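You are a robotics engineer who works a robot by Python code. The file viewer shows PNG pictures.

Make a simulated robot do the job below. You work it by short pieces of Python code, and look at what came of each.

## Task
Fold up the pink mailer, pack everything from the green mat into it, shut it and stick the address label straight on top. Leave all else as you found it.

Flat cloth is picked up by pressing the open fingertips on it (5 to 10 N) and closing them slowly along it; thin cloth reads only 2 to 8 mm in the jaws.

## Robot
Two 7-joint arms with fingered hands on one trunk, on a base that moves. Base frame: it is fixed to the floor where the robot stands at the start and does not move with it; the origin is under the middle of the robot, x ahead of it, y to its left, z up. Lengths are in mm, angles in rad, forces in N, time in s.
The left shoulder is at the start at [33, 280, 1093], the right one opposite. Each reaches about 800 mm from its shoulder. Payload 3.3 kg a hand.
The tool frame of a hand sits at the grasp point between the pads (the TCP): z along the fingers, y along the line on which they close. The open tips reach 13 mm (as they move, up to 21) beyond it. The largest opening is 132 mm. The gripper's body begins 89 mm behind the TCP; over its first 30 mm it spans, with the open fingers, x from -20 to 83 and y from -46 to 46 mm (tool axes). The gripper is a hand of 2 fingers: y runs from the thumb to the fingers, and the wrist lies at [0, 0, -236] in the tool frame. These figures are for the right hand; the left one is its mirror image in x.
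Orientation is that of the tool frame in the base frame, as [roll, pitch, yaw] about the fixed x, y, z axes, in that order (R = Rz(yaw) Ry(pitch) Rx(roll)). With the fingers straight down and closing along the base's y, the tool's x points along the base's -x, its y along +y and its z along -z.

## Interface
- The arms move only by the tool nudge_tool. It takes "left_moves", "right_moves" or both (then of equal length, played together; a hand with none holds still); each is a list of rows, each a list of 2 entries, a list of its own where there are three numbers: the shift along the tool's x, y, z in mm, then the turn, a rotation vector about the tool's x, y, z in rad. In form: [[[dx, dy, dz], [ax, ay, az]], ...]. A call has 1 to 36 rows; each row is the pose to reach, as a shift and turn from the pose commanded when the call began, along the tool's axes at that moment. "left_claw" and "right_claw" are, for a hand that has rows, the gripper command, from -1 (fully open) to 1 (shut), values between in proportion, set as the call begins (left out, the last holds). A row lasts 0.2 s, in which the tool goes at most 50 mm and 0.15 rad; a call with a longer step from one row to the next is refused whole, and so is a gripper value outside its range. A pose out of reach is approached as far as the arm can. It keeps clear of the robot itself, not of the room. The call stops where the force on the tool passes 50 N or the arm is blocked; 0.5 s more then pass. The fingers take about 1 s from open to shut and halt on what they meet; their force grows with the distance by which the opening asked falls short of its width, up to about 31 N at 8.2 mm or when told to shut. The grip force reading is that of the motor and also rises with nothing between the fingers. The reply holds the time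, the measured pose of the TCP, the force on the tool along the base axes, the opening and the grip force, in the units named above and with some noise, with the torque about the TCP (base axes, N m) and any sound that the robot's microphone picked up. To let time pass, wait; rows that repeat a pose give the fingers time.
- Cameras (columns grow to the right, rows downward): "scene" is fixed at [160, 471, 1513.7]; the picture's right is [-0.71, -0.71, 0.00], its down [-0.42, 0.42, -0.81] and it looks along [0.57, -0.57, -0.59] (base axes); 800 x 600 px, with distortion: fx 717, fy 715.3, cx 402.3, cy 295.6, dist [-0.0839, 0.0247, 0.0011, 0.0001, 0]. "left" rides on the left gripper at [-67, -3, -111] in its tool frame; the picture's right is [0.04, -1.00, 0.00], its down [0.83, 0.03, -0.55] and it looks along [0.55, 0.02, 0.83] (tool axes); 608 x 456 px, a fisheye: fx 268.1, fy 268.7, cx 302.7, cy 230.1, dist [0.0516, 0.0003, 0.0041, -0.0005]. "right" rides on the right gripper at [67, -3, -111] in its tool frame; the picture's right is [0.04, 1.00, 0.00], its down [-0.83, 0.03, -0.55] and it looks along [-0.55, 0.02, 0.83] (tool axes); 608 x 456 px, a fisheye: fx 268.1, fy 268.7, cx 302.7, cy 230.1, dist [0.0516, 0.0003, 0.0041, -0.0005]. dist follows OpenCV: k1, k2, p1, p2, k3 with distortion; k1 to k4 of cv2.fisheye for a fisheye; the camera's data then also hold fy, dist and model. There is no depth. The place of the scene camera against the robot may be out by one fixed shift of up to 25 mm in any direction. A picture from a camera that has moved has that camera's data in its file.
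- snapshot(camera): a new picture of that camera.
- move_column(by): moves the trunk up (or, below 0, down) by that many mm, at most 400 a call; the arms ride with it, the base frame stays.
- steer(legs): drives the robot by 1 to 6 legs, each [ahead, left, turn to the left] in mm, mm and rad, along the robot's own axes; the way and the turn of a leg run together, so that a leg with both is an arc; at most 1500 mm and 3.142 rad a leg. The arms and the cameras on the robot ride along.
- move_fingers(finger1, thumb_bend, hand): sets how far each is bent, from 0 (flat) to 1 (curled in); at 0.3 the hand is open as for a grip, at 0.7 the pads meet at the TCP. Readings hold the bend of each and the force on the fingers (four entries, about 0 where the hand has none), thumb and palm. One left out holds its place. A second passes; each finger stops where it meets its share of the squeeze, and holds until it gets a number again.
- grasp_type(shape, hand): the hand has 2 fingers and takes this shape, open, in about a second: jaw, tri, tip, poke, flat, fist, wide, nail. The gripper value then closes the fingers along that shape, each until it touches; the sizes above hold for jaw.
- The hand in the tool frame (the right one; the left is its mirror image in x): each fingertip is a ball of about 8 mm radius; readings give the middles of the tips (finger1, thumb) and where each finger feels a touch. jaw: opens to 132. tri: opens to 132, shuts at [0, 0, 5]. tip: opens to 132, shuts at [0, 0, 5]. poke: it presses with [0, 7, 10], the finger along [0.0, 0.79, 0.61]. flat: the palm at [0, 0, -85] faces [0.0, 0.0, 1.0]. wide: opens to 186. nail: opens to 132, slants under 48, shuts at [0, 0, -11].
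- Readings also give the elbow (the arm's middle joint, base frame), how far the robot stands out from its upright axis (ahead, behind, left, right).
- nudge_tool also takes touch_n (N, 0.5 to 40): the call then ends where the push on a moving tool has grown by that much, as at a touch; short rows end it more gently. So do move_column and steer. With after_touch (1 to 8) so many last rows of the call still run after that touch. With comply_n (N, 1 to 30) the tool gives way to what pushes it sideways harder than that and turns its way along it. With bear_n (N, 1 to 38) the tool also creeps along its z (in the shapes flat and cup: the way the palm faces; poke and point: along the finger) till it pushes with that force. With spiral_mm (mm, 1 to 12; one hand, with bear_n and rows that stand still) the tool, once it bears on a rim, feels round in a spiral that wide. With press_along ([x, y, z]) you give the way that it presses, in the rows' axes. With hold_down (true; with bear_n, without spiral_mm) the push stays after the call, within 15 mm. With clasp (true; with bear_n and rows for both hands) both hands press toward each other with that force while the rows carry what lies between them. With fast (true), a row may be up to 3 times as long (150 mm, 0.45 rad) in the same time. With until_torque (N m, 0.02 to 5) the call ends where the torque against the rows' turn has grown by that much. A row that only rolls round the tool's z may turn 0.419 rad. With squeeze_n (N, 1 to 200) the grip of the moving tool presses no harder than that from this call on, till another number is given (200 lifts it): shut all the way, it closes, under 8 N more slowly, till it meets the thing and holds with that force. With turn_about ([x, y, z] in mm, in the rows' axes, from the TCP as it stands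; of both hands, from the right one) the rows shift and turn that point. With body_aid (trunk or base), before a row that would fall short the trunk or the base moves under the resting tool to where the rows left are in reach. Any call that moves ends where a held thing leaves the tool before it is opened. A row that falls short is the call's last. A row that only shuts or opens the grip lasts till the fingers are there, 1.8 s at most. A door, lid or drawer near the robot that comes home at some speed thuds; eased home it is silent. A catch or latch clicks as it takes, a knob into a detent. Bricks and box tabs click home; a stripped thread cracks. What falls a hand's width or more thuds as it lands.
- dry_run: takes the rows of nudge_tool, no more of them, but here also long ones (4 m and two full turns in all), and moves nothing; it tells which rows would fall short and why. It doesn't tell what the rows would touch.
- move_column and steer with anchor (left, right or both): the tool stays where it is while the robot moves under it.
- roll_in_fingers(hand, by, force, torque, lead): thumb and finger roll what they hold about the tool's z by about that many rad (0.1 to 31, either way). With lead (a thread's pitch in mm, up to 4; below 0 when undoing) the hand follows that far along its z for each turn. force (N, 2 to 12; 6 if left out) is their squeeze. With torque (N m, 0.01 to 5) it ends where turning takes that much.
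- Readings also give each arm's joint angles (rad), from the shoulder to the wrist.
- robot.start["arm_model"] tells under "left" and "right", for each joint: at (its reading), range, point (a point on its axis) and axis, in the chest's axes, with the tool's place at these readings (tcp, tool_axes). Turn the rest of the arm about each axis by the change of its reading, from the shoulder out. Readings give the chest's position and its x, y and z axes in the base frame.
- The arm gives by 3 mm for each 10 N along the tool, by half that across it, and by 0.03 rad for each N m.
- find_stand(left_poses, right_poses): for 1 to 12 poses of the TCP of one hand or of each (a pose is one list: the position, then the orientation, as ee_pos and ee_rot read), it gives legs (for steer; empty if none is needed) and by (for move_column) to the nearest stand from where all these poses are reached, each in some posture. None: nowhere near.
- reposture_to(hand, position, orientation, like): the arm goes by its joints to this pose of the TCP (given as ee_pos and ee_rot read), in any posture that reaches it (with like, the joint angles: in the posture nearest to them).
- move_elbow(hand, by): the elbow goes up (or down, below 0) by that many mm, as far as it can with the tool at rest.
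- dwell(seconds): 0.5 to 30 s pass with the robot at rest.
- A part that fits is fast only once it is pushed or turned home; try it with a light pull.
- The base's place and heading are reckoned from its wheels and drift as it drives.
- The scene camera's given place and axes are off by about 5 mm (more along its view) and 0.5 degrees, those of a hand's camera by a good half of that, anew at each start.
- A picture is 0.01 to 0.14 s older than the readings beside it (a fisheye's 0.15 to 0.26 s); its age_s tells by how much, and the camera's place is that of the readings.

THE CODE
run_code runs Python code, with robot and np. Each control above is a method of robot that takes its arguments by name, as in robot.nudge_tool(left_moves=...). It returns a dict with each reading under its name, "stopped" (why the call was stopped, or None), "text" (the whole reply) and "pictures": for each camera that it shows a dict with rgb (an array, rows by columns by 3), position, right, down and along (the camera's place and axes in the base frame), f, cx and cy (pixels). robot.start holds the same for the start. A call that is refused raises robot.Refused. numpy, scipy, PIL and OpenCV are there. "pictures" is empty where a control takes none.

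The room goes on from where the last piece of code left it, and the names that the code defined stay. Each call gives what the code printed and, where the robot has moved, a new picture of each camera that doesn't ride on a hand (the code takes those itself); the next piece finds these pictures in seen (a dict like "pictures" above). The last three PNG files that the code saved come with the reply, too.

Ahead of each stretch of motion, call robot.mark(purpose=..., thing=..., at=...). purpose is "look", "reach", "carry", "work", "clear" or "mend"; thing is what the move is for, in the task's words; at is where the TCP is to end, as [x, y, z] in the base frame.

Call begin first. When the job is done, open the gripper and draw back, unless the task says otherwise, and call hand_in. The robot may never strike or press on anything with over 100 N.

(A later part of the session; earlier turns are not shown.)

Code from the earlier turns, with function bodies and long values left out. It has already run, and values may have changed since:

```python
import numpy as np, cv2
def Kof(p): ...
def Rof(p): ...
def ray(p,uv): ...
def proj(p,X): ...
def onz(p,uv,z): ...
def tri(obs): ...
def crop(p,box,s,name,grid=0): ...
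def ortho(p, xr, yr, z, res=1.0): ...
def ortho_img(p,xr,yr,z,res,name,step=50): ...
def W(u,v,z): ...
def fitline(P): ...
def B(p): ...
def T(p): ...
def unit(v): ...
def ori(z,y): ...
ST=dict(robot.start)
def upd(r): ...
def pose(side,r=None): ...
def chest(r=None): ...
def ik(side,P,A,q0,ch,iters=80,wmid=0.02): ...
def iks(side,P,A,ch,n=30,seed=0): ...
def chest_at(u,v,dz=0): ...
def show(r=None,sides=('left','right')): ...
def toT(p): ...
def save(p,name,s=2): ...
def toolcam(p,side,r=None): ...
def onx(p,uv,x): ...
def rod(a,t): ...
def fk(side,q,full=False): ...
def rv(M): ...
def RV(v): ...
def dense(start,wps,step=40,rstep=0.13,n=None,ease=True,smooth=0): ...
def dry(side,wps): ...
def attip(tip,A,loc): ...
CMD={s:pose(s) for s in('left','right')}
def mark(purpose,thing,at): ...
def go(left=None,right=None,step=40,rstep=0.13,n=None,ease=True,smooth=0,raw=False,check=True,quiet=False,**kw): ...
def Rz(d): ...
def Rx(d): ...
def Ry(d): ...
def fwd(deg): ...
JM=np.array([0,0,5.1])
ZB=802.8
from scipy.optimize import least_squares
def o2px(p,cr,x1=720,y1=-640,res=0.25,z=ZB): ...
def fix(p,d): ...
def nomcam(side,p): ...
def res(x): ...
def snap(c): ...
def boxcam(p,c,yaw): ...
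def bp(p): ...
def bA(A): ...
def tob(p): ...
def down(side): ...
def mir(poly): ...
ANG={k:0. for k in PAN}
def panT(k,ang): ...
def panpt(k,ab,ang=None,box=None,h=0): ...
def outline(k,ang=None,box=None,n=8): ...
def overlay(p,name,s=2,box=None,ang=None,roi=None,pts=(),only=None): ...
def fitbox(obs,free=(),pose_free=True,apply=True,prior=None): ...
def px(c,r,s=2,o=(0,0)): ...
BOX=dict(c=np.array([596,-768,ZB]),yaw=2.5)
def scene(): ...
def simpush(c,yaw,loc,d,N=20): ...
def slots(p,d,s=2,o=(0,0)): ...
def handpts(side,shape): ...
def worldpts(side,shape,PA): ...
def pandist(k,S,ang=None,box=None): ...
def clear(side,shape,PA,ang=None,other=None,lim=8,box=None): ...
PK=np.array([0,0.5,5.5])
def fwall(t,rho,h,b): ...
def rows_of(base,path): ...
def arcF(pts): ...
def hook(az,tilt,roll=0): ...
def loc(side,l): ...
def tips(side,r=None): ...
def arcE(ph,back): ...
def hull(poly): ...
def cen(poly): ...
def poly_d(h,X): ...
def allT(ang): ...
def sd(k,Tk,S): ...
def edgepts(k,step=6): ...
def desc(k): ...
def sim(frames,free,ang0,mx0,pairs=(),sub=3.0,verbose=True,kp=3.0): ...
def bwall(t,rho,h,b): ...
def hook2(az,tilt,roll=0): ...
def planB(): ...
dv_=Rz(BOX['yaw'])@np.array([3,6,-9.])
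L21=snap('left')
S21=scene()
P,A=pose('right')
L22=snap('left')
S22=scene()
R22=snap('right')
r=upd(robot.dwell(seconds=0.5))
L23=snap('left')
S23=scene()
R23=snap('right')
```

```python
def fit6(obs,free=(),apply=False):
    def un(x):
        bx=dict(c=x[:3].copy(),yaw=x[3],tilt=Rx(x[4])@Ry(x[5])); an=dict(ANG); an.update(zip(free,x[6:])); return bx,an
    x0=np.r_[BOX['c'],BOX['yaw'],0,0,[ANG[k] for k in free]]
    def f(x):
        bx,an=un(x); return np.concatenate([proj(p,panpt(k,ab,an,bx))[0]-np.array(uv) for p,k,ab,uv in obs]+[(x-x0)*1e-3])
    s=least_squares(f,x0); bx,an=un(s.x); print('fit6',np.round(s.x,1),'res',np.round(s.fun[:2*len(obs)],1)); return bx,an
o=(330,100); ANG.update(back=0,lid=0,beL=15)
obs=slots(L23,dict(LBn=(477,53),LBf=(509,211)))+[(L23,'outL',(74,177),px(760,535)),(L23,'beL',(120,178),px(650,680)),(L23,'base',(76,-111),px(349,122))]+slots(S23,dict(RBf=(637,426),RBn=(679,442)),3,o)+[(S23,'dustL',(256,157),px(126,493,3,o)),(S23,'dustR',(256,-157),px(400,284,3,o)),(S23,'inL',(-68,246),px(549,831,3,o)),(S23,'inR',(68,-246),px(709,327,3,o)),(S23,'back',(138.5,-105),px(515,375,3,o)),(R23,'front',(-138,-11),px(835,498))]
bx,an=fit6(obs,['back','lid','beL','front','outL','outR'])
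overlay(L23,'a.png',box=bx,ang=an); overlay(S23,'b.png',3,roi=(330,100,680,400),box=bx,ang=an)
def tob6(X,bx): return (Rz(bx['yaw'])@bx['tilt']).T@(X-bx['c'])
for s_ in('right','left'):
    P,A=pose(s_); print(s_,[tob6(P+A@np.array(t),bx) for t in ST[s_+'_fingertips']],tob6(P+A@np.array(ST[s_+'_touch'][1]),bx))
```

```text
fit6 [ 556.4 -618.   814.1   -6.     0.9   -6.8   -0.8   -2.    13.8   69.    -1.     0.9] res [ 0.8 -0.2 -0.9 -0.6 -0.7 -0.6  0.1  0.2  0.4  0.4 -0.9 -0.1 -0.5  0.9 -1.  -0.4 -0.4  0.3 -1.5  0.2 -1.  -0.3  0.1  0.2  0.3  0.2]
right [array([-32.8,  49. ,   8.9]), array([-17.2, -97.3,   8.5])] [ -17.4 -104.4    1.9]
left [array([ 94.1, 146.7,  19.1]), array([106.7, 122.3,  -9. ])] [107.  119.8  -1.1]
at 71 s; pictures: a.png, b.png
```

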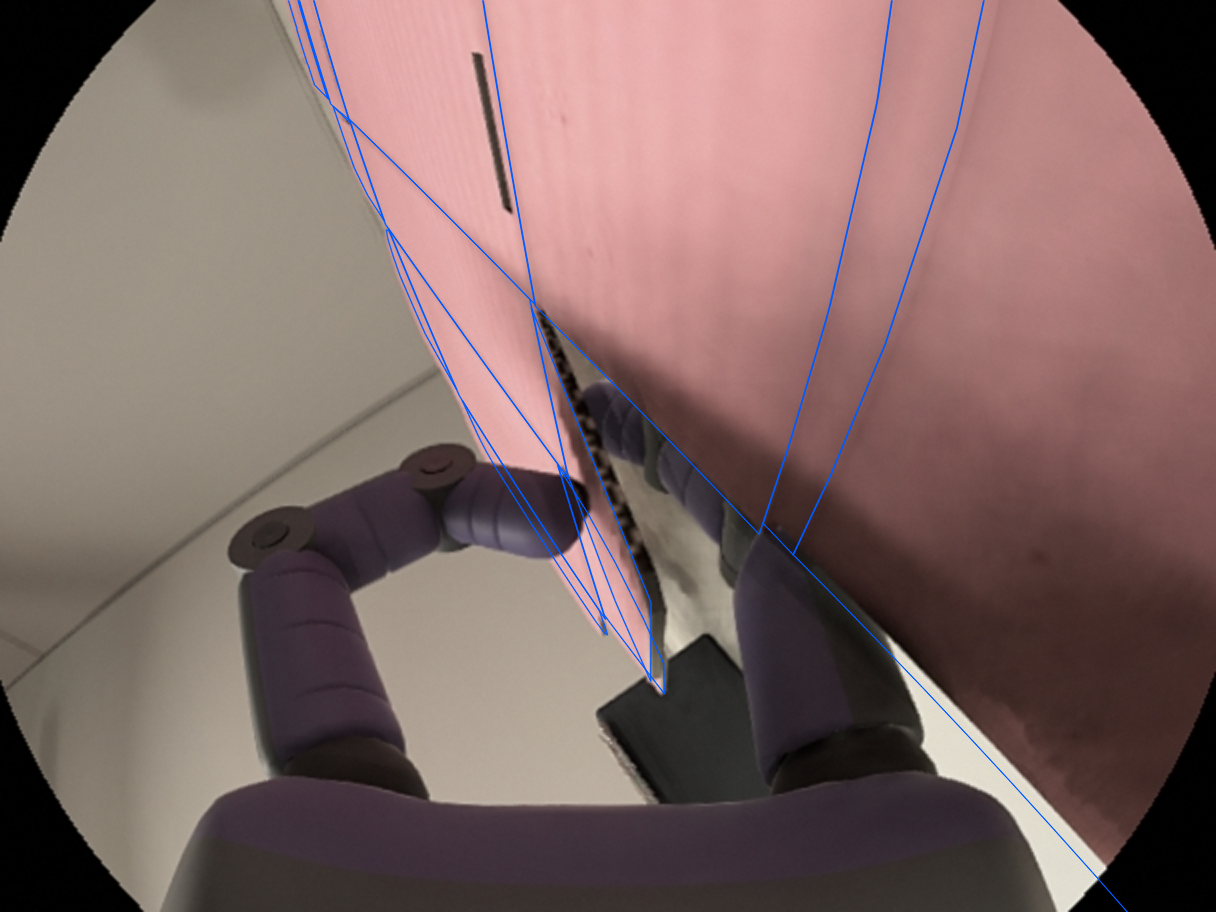

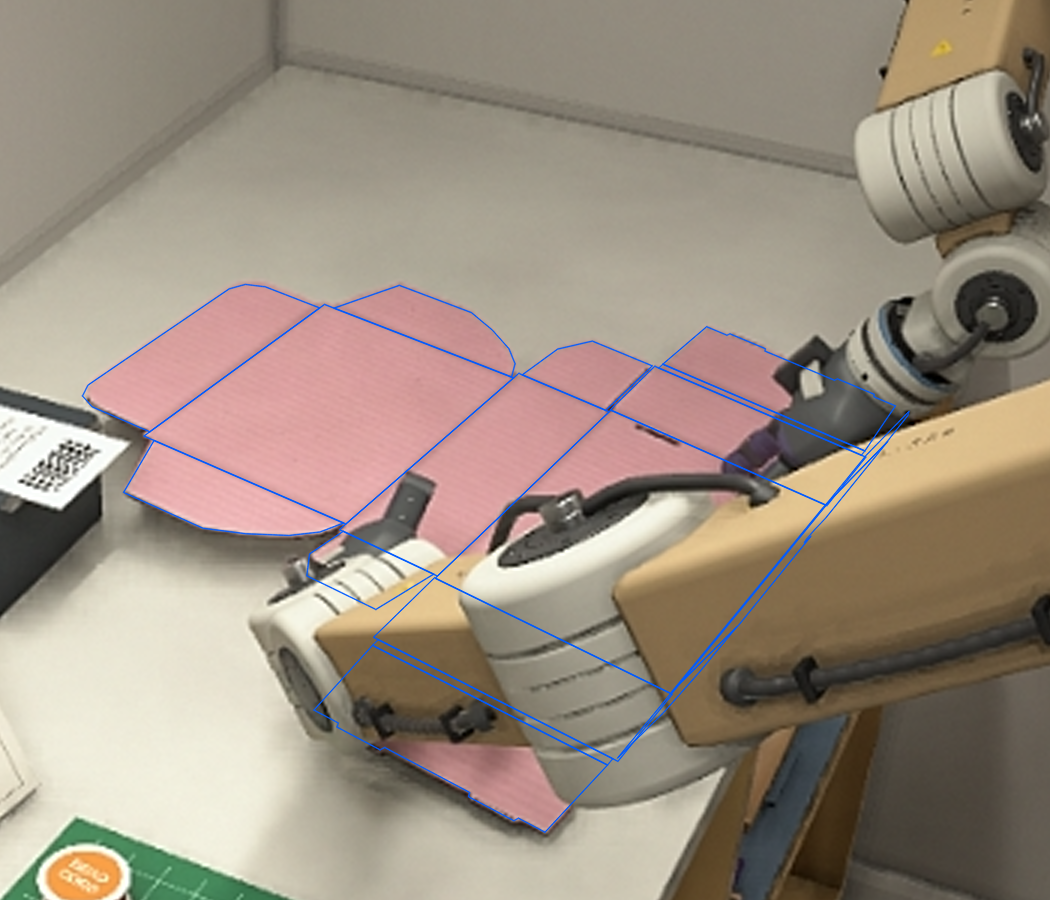

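```python
BOX=dict(c=np.array([556.6,-618,ZB]),yaw=-6.0); ANG.update(back=0,lid=0,beL=14,front=67)
CMD['left']=pose('left'); CMD['right']=pose('right')
print(loc('left',PK))
tl=attip(bp((117,96,17.5)),bA(hook2(-66,62,12)),PK); print(dry('left',[tl]).split('\n')[0])
mark('mend','pink mailer rear wall',tl[0])
r=go(left=[tl],step=7,touch_n=4); tips('left')
P,A=CMD['right']; tp=P+A@JM; A2=Ry(32)@A; print(np.round(A2.T,2).tolist())
mark('mend','pink mailer',attip(tp,A2,JM)[0])
r=go(right=[attip(tp,A2,JM)],rstep=0.12,touch_n=8); tips('right'); show(sides=['left'])
L24=snap('left'); overlay(L24,'a.png')
```

```text
[106.5 120.9  17.3]
every row is in reach
NOTE ["left joints allow a turn about the tool's z of: [4.363, -2.443]"]
t 73.1 stopped: None {}
left P [ 681.3 -530.1  819.9] z [0.27, -0.84, -0.47] y [-0.06, -0.5, 0.86] F [0.9 0.5 0.5] w 0.0 gf 0.2 ff [0.0, 0.1, 0.0, 0.0, 1.5, 0.0]
    q [0.956, -0.08, -1.689, 0.45, -0.138, 0.506, 0.752] elbow [ 424.9 -218.4 1095.9] tips [[0.1, 10.9, -32.9], [0.3, 0.7, 4.8]]
  tips [array([103. , 121.4,  42. ]), array([116.9,  96.4,  15.5])] touch [None, array([115.9,  97.1,  22.9])] [None, [1.0, 6.7, 0.4]]
[[-1.0, 0.0, -0.05], [0.0, 1.0, 0.0], [0.05, 0.0, -1.0]]
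NOTE ["right joints allow a turn about the tool's z of: [1.745, -4.538]"]
t 75.5 stopped: None {}
right P [ 527.7 -640.5  822.7] z [0.05, -0.0, -1.0] y [-0.0, 1.0, -0.0] F [-0.1 -0.1  1.2] w 131.4 gf 0.1 ff [0.2, 0.0, 0.0, 0.0, 0.0, 0.1]
    q [1.356, 0.415, -1.82, 1.703, -1.241, -0.3, 1.26] elbow [ 457.3 -821.6 1197.9] tips [[-0.1, 74.3, 5.2], [-0.5, -74.9, 5.0]]
  tips [array([-33.8,  48.5,  14.7]), array([-17.8, -99.8,  15. ])] touch [None, array([ -21.5, -105.6,    8.6])] [None, [4.1, -80.3, 11.2]]
t 75.5 stopped: None {}
left P [ 681.3 -531.   821.2] z [0.27, -0.84, -0.47] y [-0.06, -0.5, 0.86] F [ 0.2  0.4 -0.3] w 0.0 gf 0.1 ff [0.0, 0.0, 0.0, 0.1, 0.9, 0.1]
    q [0.956, -0.072, -1.688, 0.471, -0.138, 0.494, 0.752] elbow [ 431.2 -218.1 1094.5] tips [[0.1, 10.9, -32.9], [0.2, 0.5, 4.2]]
at 75 s; pictures: scene, a.png
```

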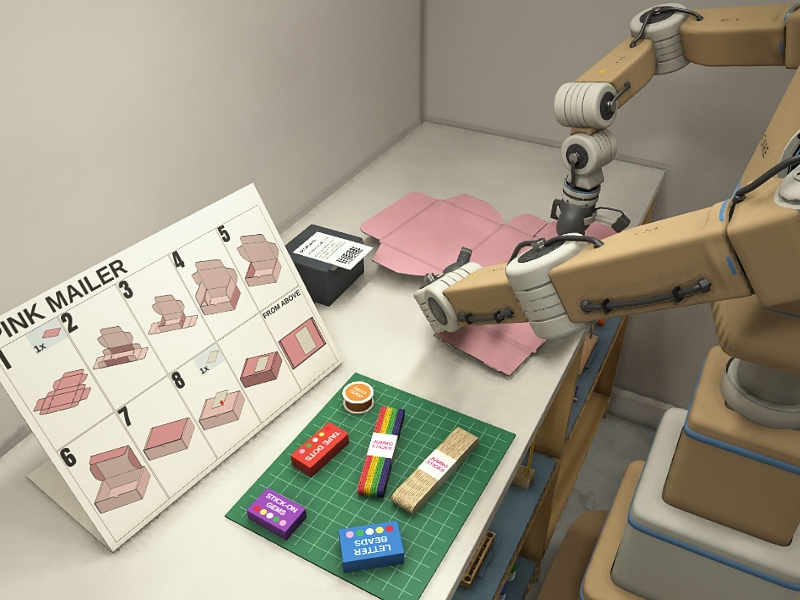

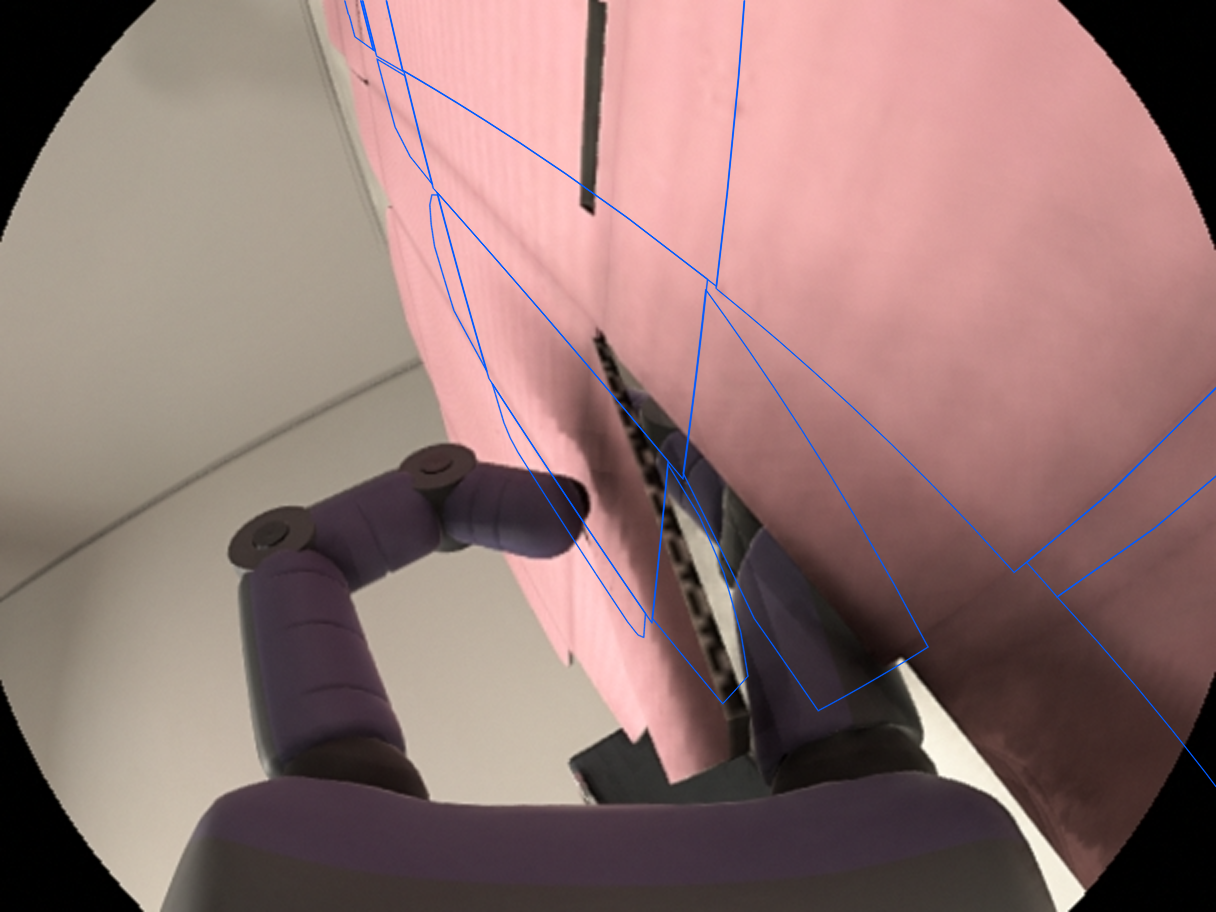

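```python
S24=scene(); R24=snap('right'); overlay(R24,'a.png',only=[]); overlay(S24,'b.png',3,roi=(330,100,680,400),only=[])
```

```text
at 75 s; pictures: a.png, b.png
```

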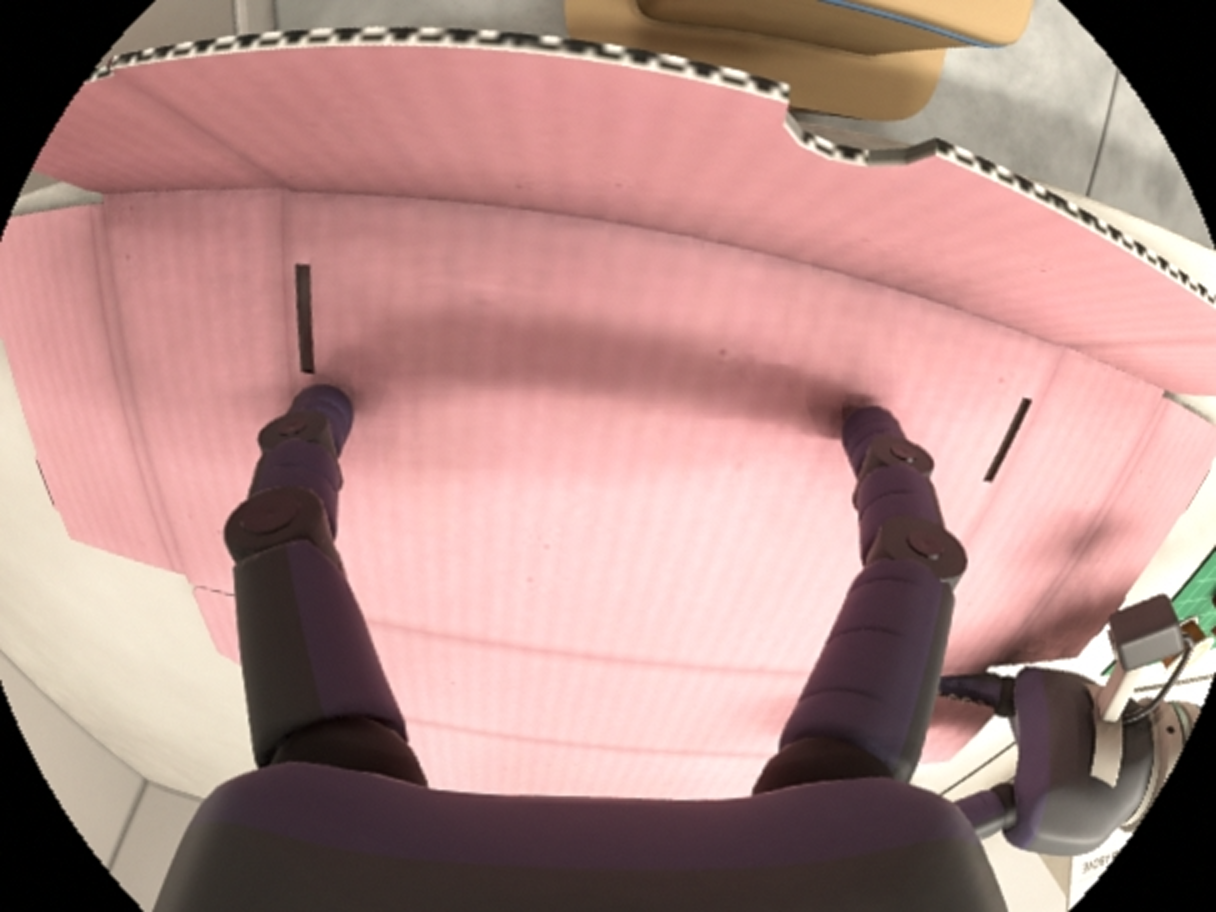

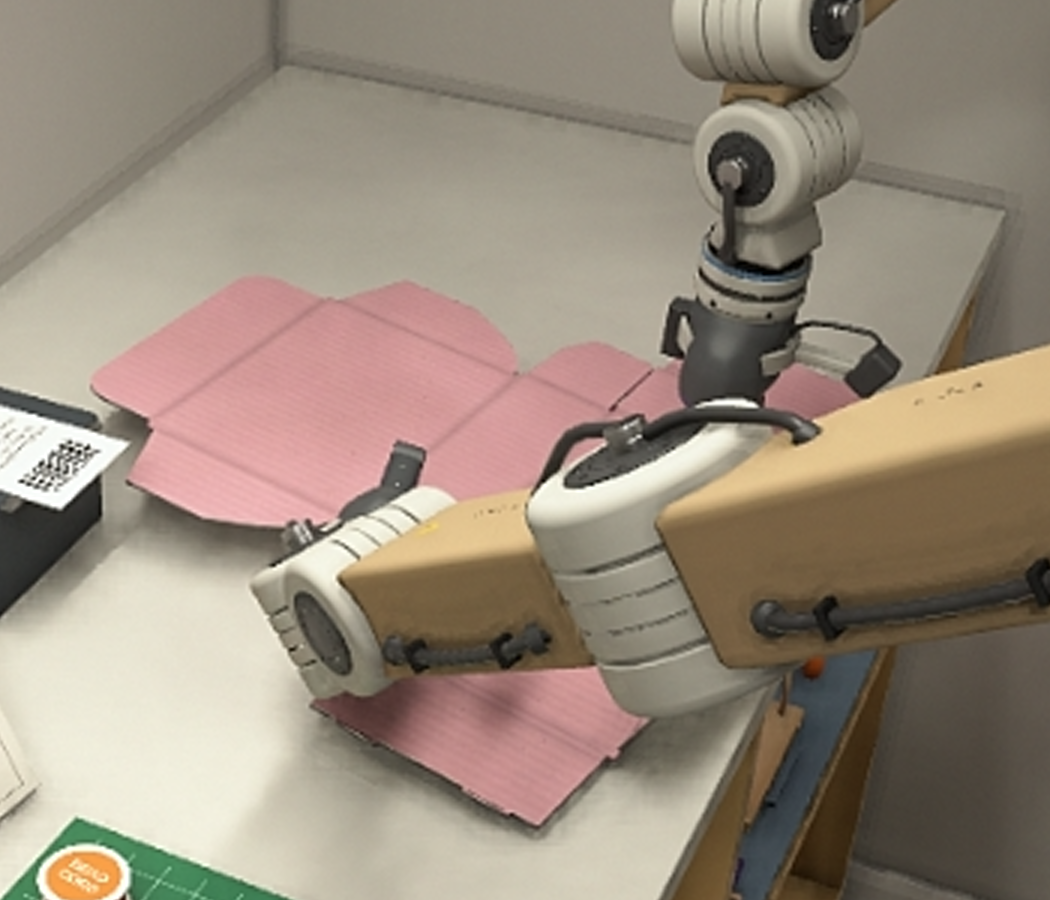

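```python
o=(330,100)
obs=slots(R24,dict(RFn=(303,264),RFf=(308,373),LFn=(1027,399),LFf=(988,481)))+slots(L24,dict(LBf=(588,211)))+[(R24,'inR',(68,-246),px(69,537)),(S24,'dustL',(256,157),px(129,482,3,o)),(S24,'dustR',(256,-157),px(406,281,3,o)),(S24,'inL',(-68,246),px(537,827,3,o)),(S24,'inL',(68,246),px(312,705,3,o)),(S24,'back',(138.5,-105),px(517,373,3,o)),(R24,'front',(-138,-11),px(788,99))]
bx,an=fit6(obs,['back','lid','front'])
BOX=dict(c=np.r_[bx['c'][:2],ZB],yaw=bx['yaw']); print(loc('left',PK))
A=bA(fwd(42)); hold=attip(bp((8,-8,8.3)),A,JM); P0,A0=CMD['right']
mark('work','pink mailer',hold[0])
r=go(right=[(P0+[0,0,8],A0),(hold[0]+[0,0,18],A)],step=12,quiet=True)
r=go(right=[(hold[0]+[0,0,z],A) for z in(14,10,7,4,2,0,-2,-4,-4,-4)],raw=True); tips('right'); show(sides=['left']); tips('left')
ANG.update(back=28,lid=-2,front=67,beL=14)
L25=snap('left'); overlay(L25,'a.png'); S25=scene(); overlay(S25,'b.png',3,roi=(330,100,680,400))
```

```text
fit6 [ 557.2 -621.3  812.9   -6.9    1.3   -7.3   -1.5   -1.3   66.9] res [ 0.9  1.3  0.4  0.3 -2.   0.6 -1.8  0.2 -0.5 -3.   1.5  0.9 -1.1 -0.1  0.2  0.1  0.1 -1.5 -0.7 -2.7  1.1  0.2  1.6  0.1]
[114.3  99.9  16.2]
NOTE ["right joints allow a turn about the tool's z of: [0.873, -5.411]"]
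NOTE ["right joints allow a turn about the tool's z of: [4.887, -5.236]"]
t 80.6 stopped: None {}
right P [ 562.1 -629.9  816. ] z [0.67, -0.08, -0.74] y [0.12, 0.99, 0.0] F [-2.1 -2.4 21.3] w 131.4 gf 0.1 ff [11.1, 0.0, 0.0, 0.0, 10.4, 0.0]
    q [1.279, 0.136, -2.197, 1.845, -1.349, -1.169, 2.054] elbow [ 465.7 -747.1 1159.1] tips [[-0.1, 74.3, 5.2], [0.4, -75.7, 4.3]]
  tips [array([ 9. , 66.4,  9.5]), array([  8.8, -83.6,   9.7])] touch [array([10.2, 73.6,  2.1]), array([  8.7, -90.9,   3.6])] [[4.0, 81.5, 11.4], [4.6, -83.0, 8.7]]
t 80.6 stopped: None {}
left P [ 681.2 -530.8  820.3] z [0.27, -0.84, -0.47] y [-0.06, -0.51, 0.86] F [ 1.3 -1.6 -1.7] w 0.0 gf 0.0 ff [0.0, 0.0, 0.0, 0.0, 16.9, 0.0]
    q [0.96, -0.073, -1.693, 0.469, -0.138, 0.492, 0.756] elbow [ 429.3 -218.6 1095. ] tips [[0.1, 10.9, -32.9], [-0.6, -0.7, 5.1]]
  tips [array([100. , 125.6,  42.5]), array([113.5, 100.9,  14.4])] touch [None, array([112. , 100.8,  20. ])] [None, [-0.9, 4.2, 2.0]]
at 81 s; pictures: scene, a.png, b.png
```

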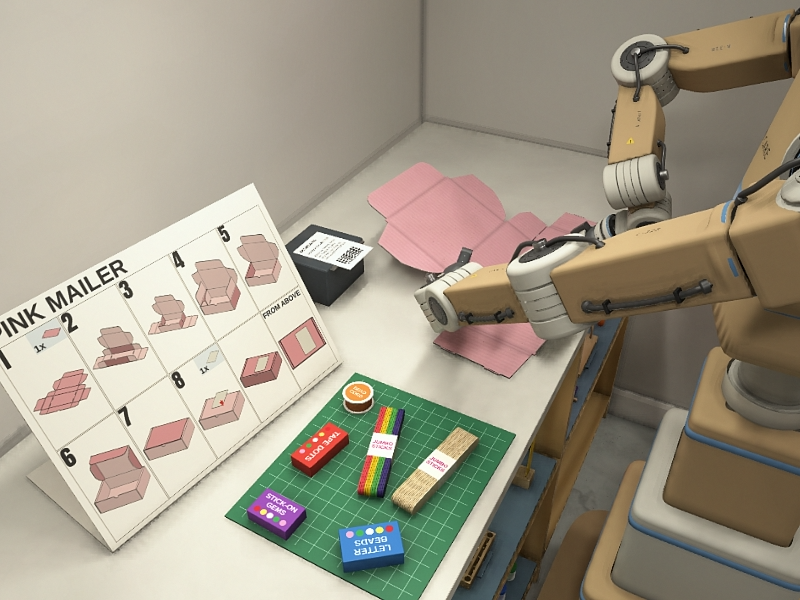

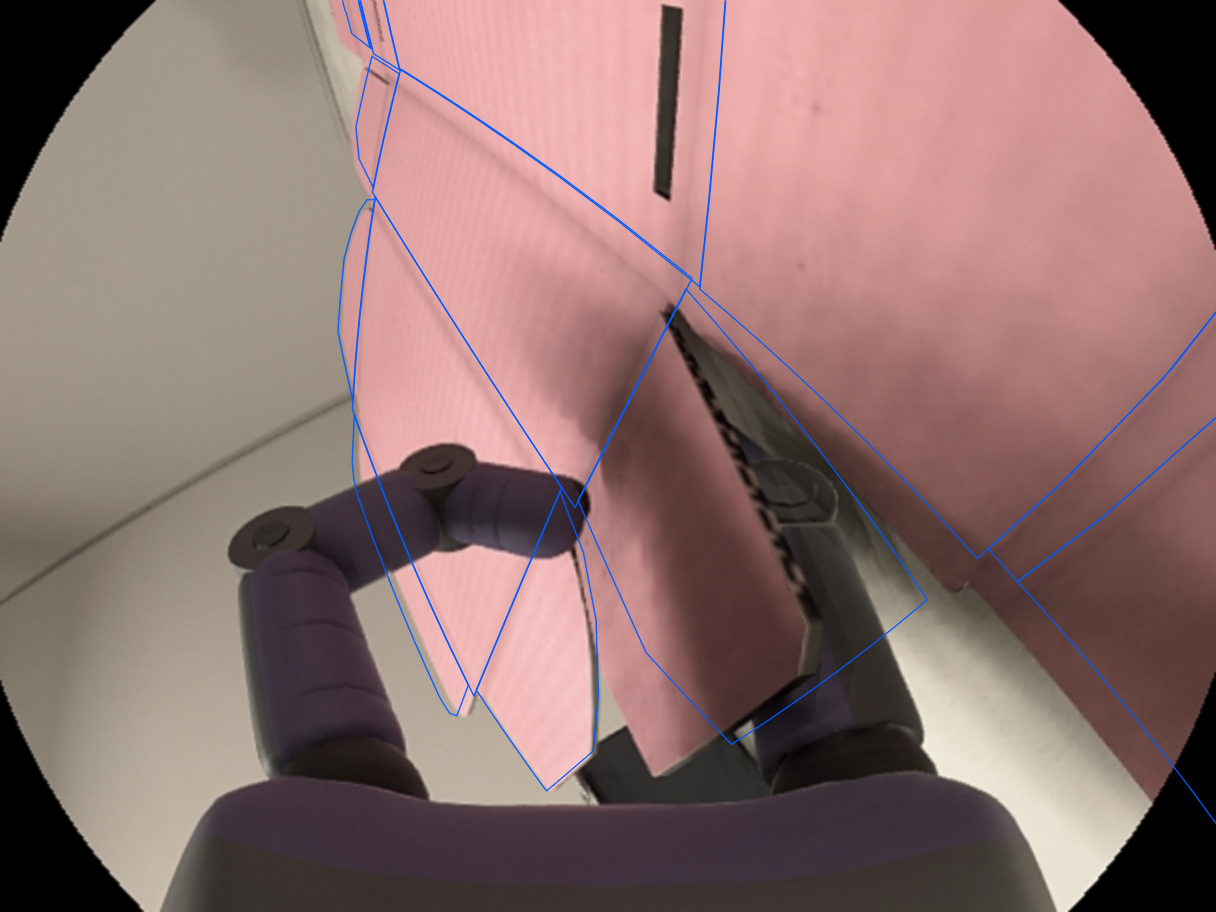

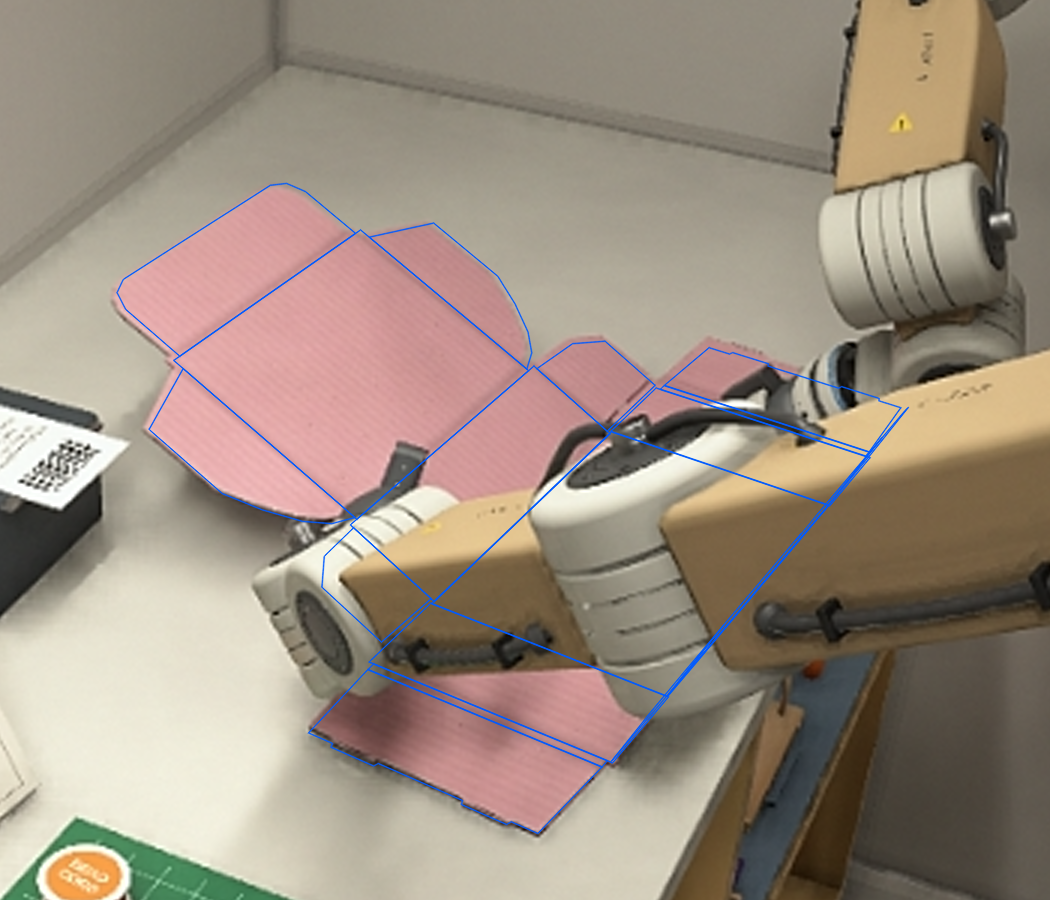

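```python
P,A=CMD['right']
r=go(right=[(P,A)]*5,raw=True,bear_n=33,press_along=down('right')); tips('right')
pl=[(bwall(40,44,8,100),hook2(-67,62,18)),(bwall(52,45,8,99),hook2(-70,62,33)),(bwall(66,45,8,98),hook2(-73,62,48)),(bwall(80,45,8,98),hook2(-76,62,63))]
w=[attip(t,bA(A_),PK) for t,A_ in pl]
print(dry('left',w))
mark('work','pink mailer rear wall',w[-1][0])
r=go(left=w,step=7,rstep=0.1); tips('left'); print(r['left_torque']); show(sides=['right'])
ANG.update(back=78)
L26=snap('left'); overlay(L26,'a.png'); S26=scene(); overlay(S26,'b.png',3,roi=(330,60,680,400))
```

```text
NOTE ["right joints allow a turn about the tool's z of: [4.887, -5.236]"]
t 82.2 stopped: None {}
right P [ 561.7 -628.1  813.9] z [0.68, -0.08, -0.73] y [0.11, 0.99, 0.0] F [-3.8 -3.2 33.7] w 131.1 gf 0.0 ff [17.0, 0.0, 0.0, 0.0, 16.8, 0.0]
    q [1.272, 0.136, -2.204, 1.829, -1.319, -1.18, 2.026] elbow [ 461.7 -746.9 1160.4] tips [[0.2, 75.0, 5.0], [-0.5, -74.8, 4.8]]
  tips [array([ 7.9, 68.8,  7.4]), array([  9.4, -81. ,   7.8])] touch [array([ 8.6, 74.3,  0. ]), array([  9.5, -89. ,   0.3])] [[4.7, 80.5, 10.9], [4.6, -82.8, 10.3]]
every row is in reach
left fingertips at the last pose, as now bent (base frame): [[764.0, -291.0, 869.0], [786.0, -315.0, 847.0]]
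NOTE ["left joints allow a turn about the tool's z of: [3.665, -3.491]"]
t 84.9 stopped: None {}
left P [ 658.  -529.8  846.3] z [0.11, -0.88, -0.47] y [-0.86, -0.32, 0.4] F [ 4.7 -0.3 -4.8] w 0.0 gf 0.1 ff [1.2, 0.0, 0.1, 0.0, 6.8, 0.1]
    q [1.08, -0.037, -2.04, 0.555, 0.091, 0.641, 0.166] elbow [ 443.7 -204.8 1117.4] tips [[-0.3, 11.8, -32.7], [-0.2, 0.7, 4.4]]
  tips [array([ 72.1, 126. ,  63.4]), array([89.2, 99. , 41.6])] touch [array([ 81.2, 126.5,  60.8]), array([83.2, 98.1, 41.7])] [[2.5, 3.2, -29.9], [-3.1, 6.0, 3.8]]
[0.06, -0.03, 0.04]
t 84.9 stopped: None {}
right P [ 561.7 -628.   813.9] z [0.67, -0.08, -0.74] y [0.11, 0.99, 0.0] F [-4.8 -4.2 35. ] w 130.9 gf 0.1 ff [17.3, 0.1, 0.0, 0.0, 16.7, 0.0]
    q [1.271, 0.134, -2.208, 1.824, -1.312, -1.18, 2.021] elbow [ 464.4 -748.6 1163.5] tips [[0.2, 75.0, 5.0], [0.1, -75.0, 5.3]]
at 85 s; pictures: scene, a.png, b.png
```

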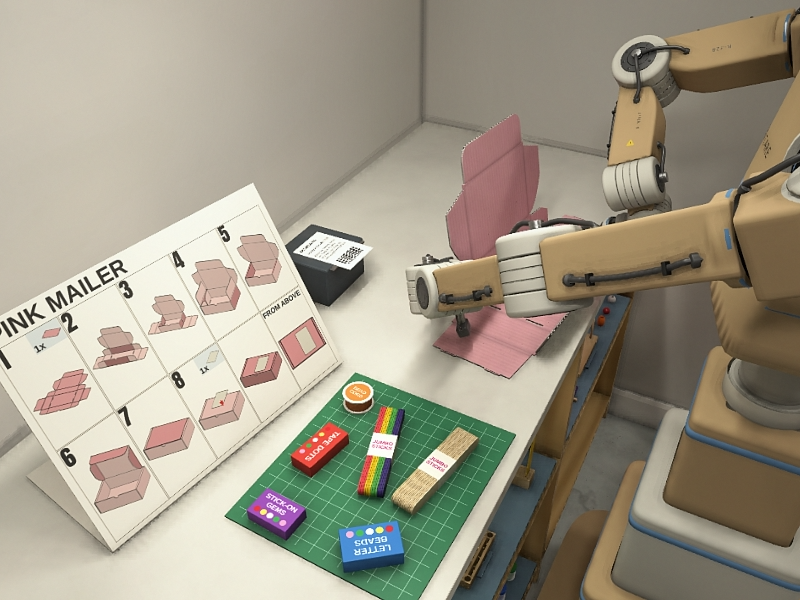

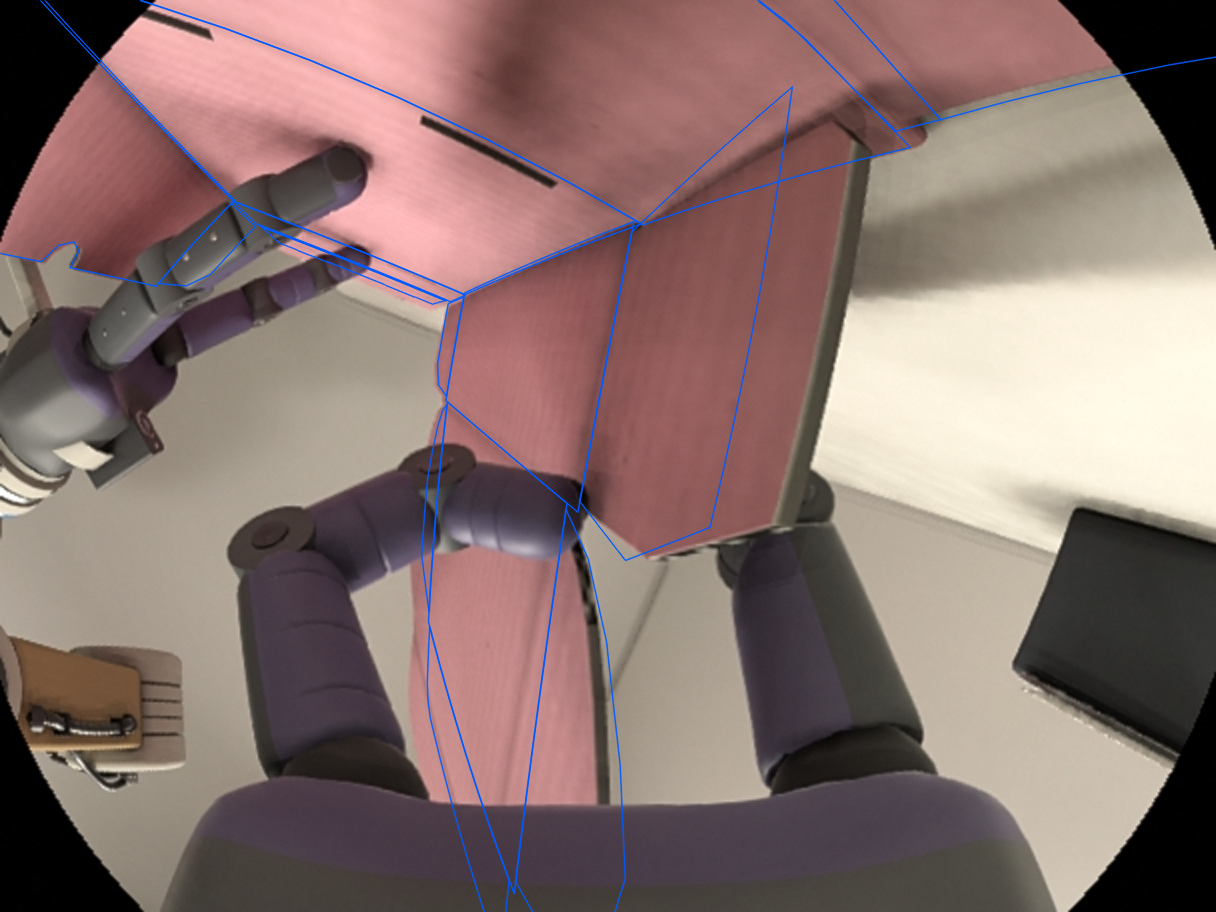

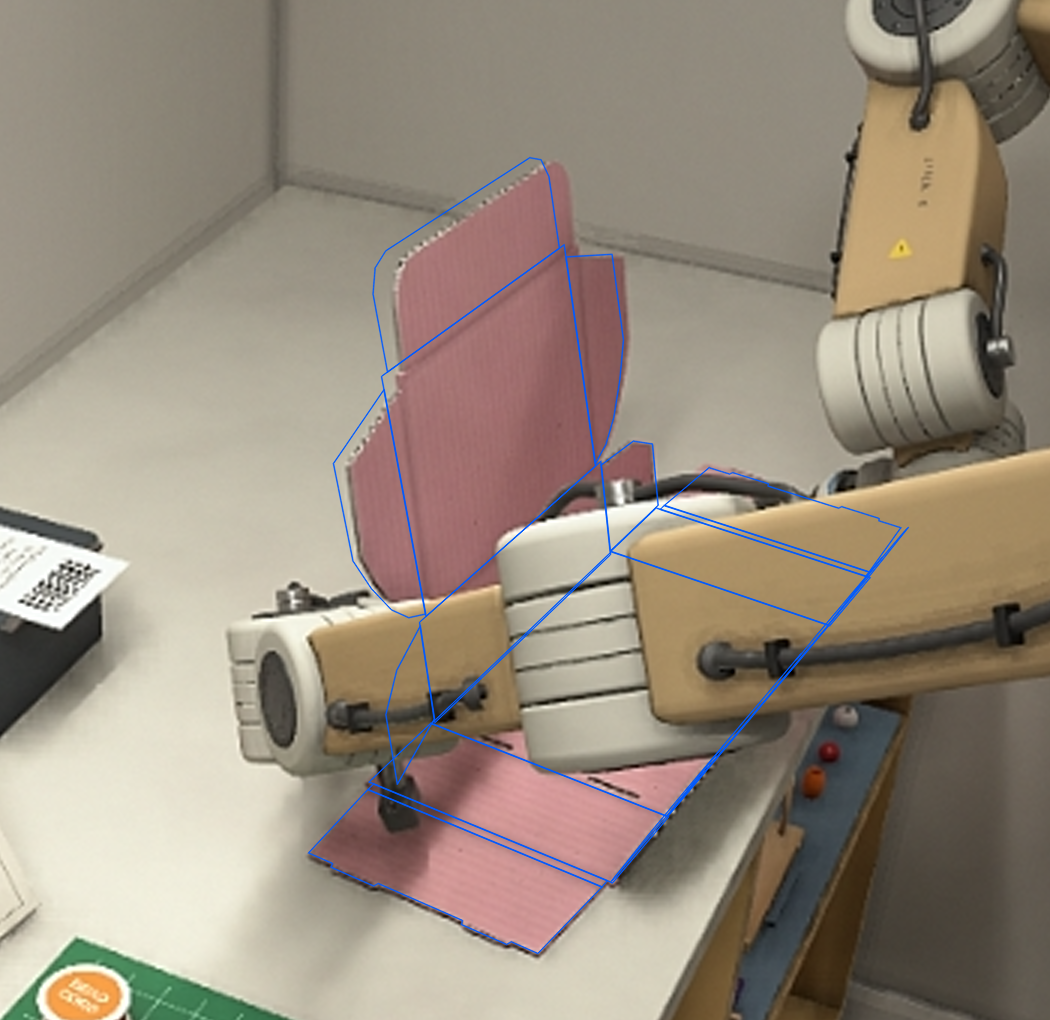

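```python
pl=[(bwall(88,43,8,98),hook2(-77,62,84)),(bwall(97,43,8,98),hook2(-77,62,103)),(bwall(108,43,8.5,98),hook2(-75,62,117))]
w=[attip(t,bA(A_),PK) for t,A_ in pl]
print([clear('left','poke',p,{'front':67,'back':t},('right','open',pose('right')),lim=10) for p,t in zip(w,(87,96,107))])
mark('work','pink mailer rear wall',w[-1][0])
r=go(left=w,step=7,rstep=0.12); tips('left'); print(r['left_torque']); show(sides=['right'])
ANG.update(back=107,beL=0,lid=0)
L27=snap('left'); overlay(L27,'a.png'); S27=scene(); overlay(S27,'b.png',3,roi=(330,60,680,400))
```

```text
[{'th-back': -1.1, 'th-beL': 3.6, 'f1-beL': 3.2}, {'th-back': -1.2, 'th-beL': 4.4, 'f1-beL': 0.7}, {'th-back': -0.7, 'th-beL': 5.0, 'f1-beL': -2.3, 'f1-dustL': 9.9}]
NOTE ["left joints allow a turn about the tool's z of: [2.618, -5.76]"]
t 87.2 stopped: None {}
left P [ 636.6 -527.5  849.2] z [0.13, -0.87, -0.47] y [-0.91, 0.08, -0.4] F [ 2.9 -3.5  1.4] w 0.0 gf 0.0 ff [1.8, 0.0, 0.1, 0.0, 6.2, 0.0]
    q [1.161, 0.058, -2.197, 0.848, 0.244, 0.435, -0.649] elbow [ 455.5 -177.  1130.9] tips [[0.6, 10.4, -32.8], [0.1, 0.1, 5.8]]
  tips [array([ 50.1, 130. ,  58.1]), array([68.6, 97.6, 43.7])] touch [array([ 58. , 128.3,  56.6]), array([62.4, 99.6, 43. ])] [[-2.3, 3.8, -28.8], [0.6, 6.0, 3.0]]
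[-0.05, -0.05, 0.05]
t 87.2 stopped: None {}
right P [ 561.8 -627.8  813.8] z [0.68, -0.08, -0.73] y [0.11, 0.99, 0.0] F [-4.  -2.2 33. ] w 130.3 gf 0.2 ff [16.4, 0.1, 0.0, 0.0, 16.6, 0.0]
    q [1.272, 0.134, -2.208, 1.826, -1.311, -1.178, 2.019] elbow [ 464.4 -748.6 1163.5] tips [[0.6, 75.4, 3.5], [-0.5, -75.9, 4.2]]
at 87 s; pictures: scene, a.png, b.png
```

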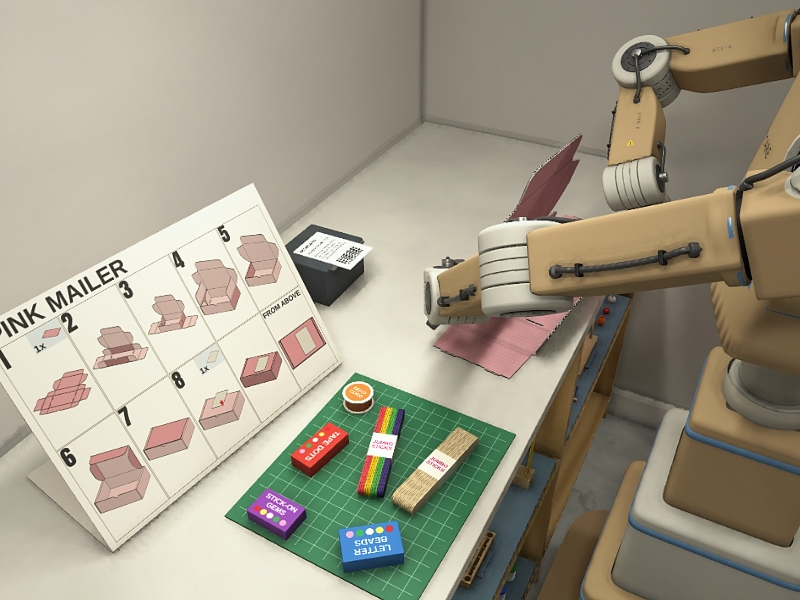

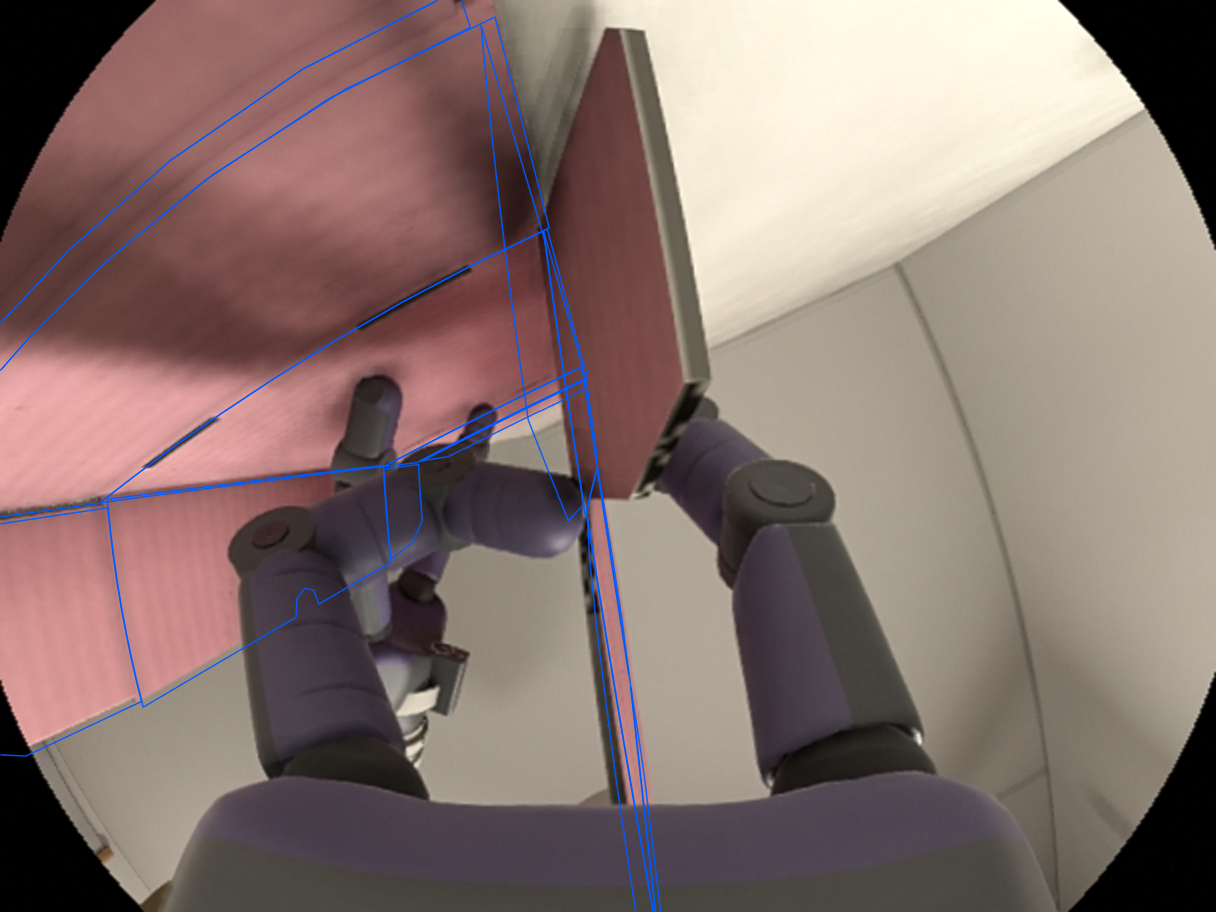

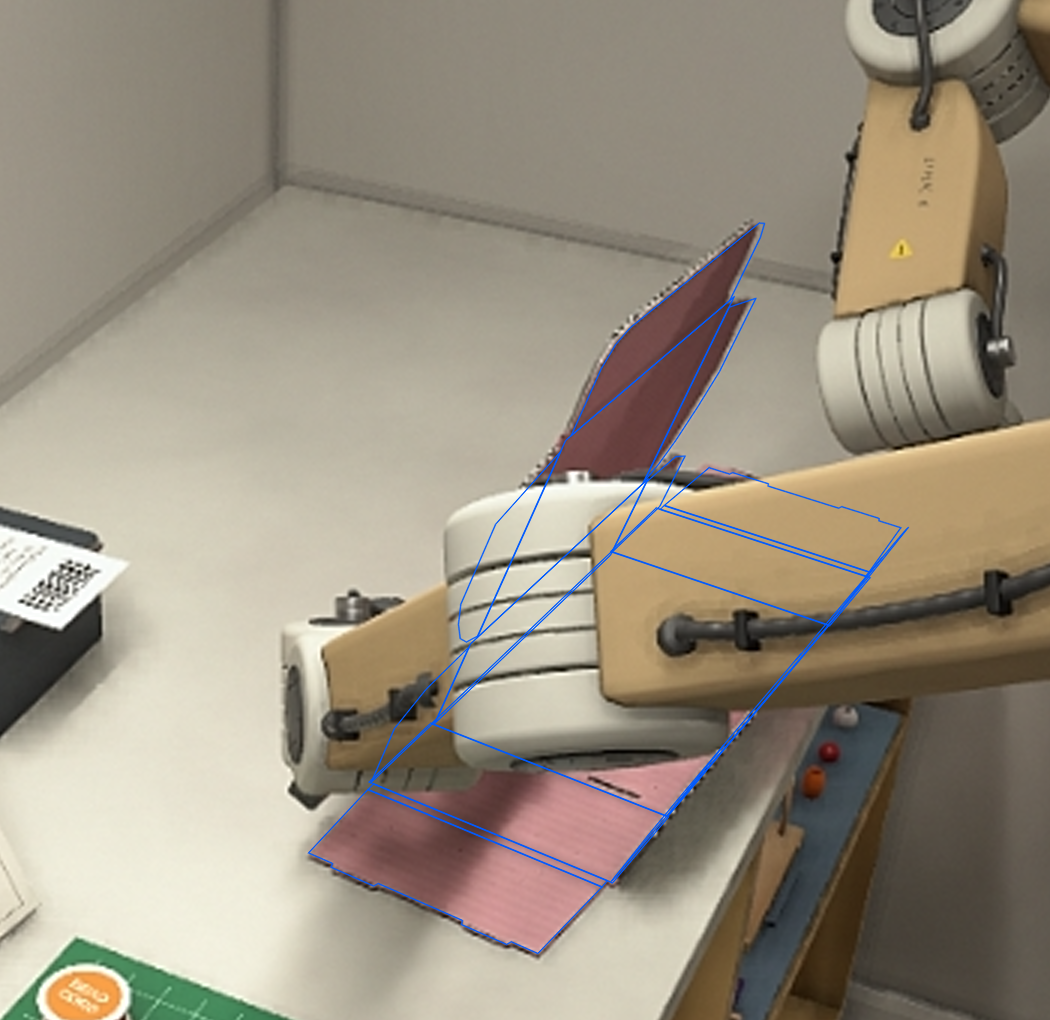

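```python
pl=[(bwall(122,42,8.5,98),hook2(-73,63,130)),(bwall(137,42,9,98),hook2(-70,65,141))]
w=[attip(t,bA(A_),PK) for t,A_ in pl]
print([clear('left','poke',p,{'front':67,'back':t},('right','open',pose('right')),lim=10) for p,t in zip(w,(121,135))],clear('right','open',pose('right'),{'front':67,'back':135}))
mark('work','pink mailer rear wall',w[-1][0])
r=go(left=w,step=7,rstep=0.12); tips('left'); print(r['left_torque']); show(sides=['right'])
ANG.update(back=135,beL=-15,lid=0)
L28=snap('left'); overlay(L28,'a.png'); S28=scene(); overlay(S28,'b.png',3,roi=(330,60,680,400))
```

```text
[{'th-back': -0.7, 'th-beL': 5.3, 'f1-beL': -5.8, 'f1-dustL': 9.9}, {'th-back': -1.0, 'th-beL': 5.3, 'f1-beL': -6.2, 'f1-outL': 6.8, 'f1-dustL': 9.6, 'f1-table': 8.7}] {'th-base': -0.0, 'th-table': 1.9, 'f1-base': -0.1, 'f1-table': 1.8, 'palm-lid': -8.5, 'palm-tuck': -3.6, 'wrist-lid': 0.3, 'wrist-tuck': -15.0}
NOTE ["left joints allow a turn about the tool's z of: [2.094, -5.76]"]
t 88.7 stopped: None {}
left P [ 616.8 -526.8  842.8] z [0.2, -0.89, -0.42] y [-0.68, 0.18, -0.71] F [ 4.8 -4.5  0.5] w 0.0 gf 0.0 ff [2.5, 0.1, 0.1, 0.0, 7.0, 0.0]
    q [1.122, 0.115, -2.238, 1.002, 0.368, 0.26, -1.075] elbow [ 451.5 -159.  1123.6] tips [[0.6, 10.4, -32.8], [-0.1, -1.8, 5.2]]
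  tips [array([ 30. , 129.7,  46.8]), array([50.6, 96.5, 39. ])] touch [array([ 39.5, 129.4,  48.5]), array([45.8, 96.9, 35. ])] [[-4.4, 2.5, -30.3], [0.5, 4.5, 5.0]]
[-0.09, -0.11, 0.12]
t 88.7 stopped: None {}
right P [ 561.7 -628.2  813.9] z [0.67, -0.08, -0.73] y [0.11, 0.99, -0.0] F [-4.1 -0.1 33.6] w 131.4 gf 0.1 ff [16.2, 0.0, 0.0, 0.0, 16.9, 0.0]
    q [1.272, 0.134, -2.217, 1.819, -1.286, -1.178, 2.002] elbow [ 467.6 -745.9 1164.8] tips [[-0.2, 75.3, 4.4], [0.0, -74.8, 4.1]]
at 89 s; pictures: scene, a.png, b.png
```

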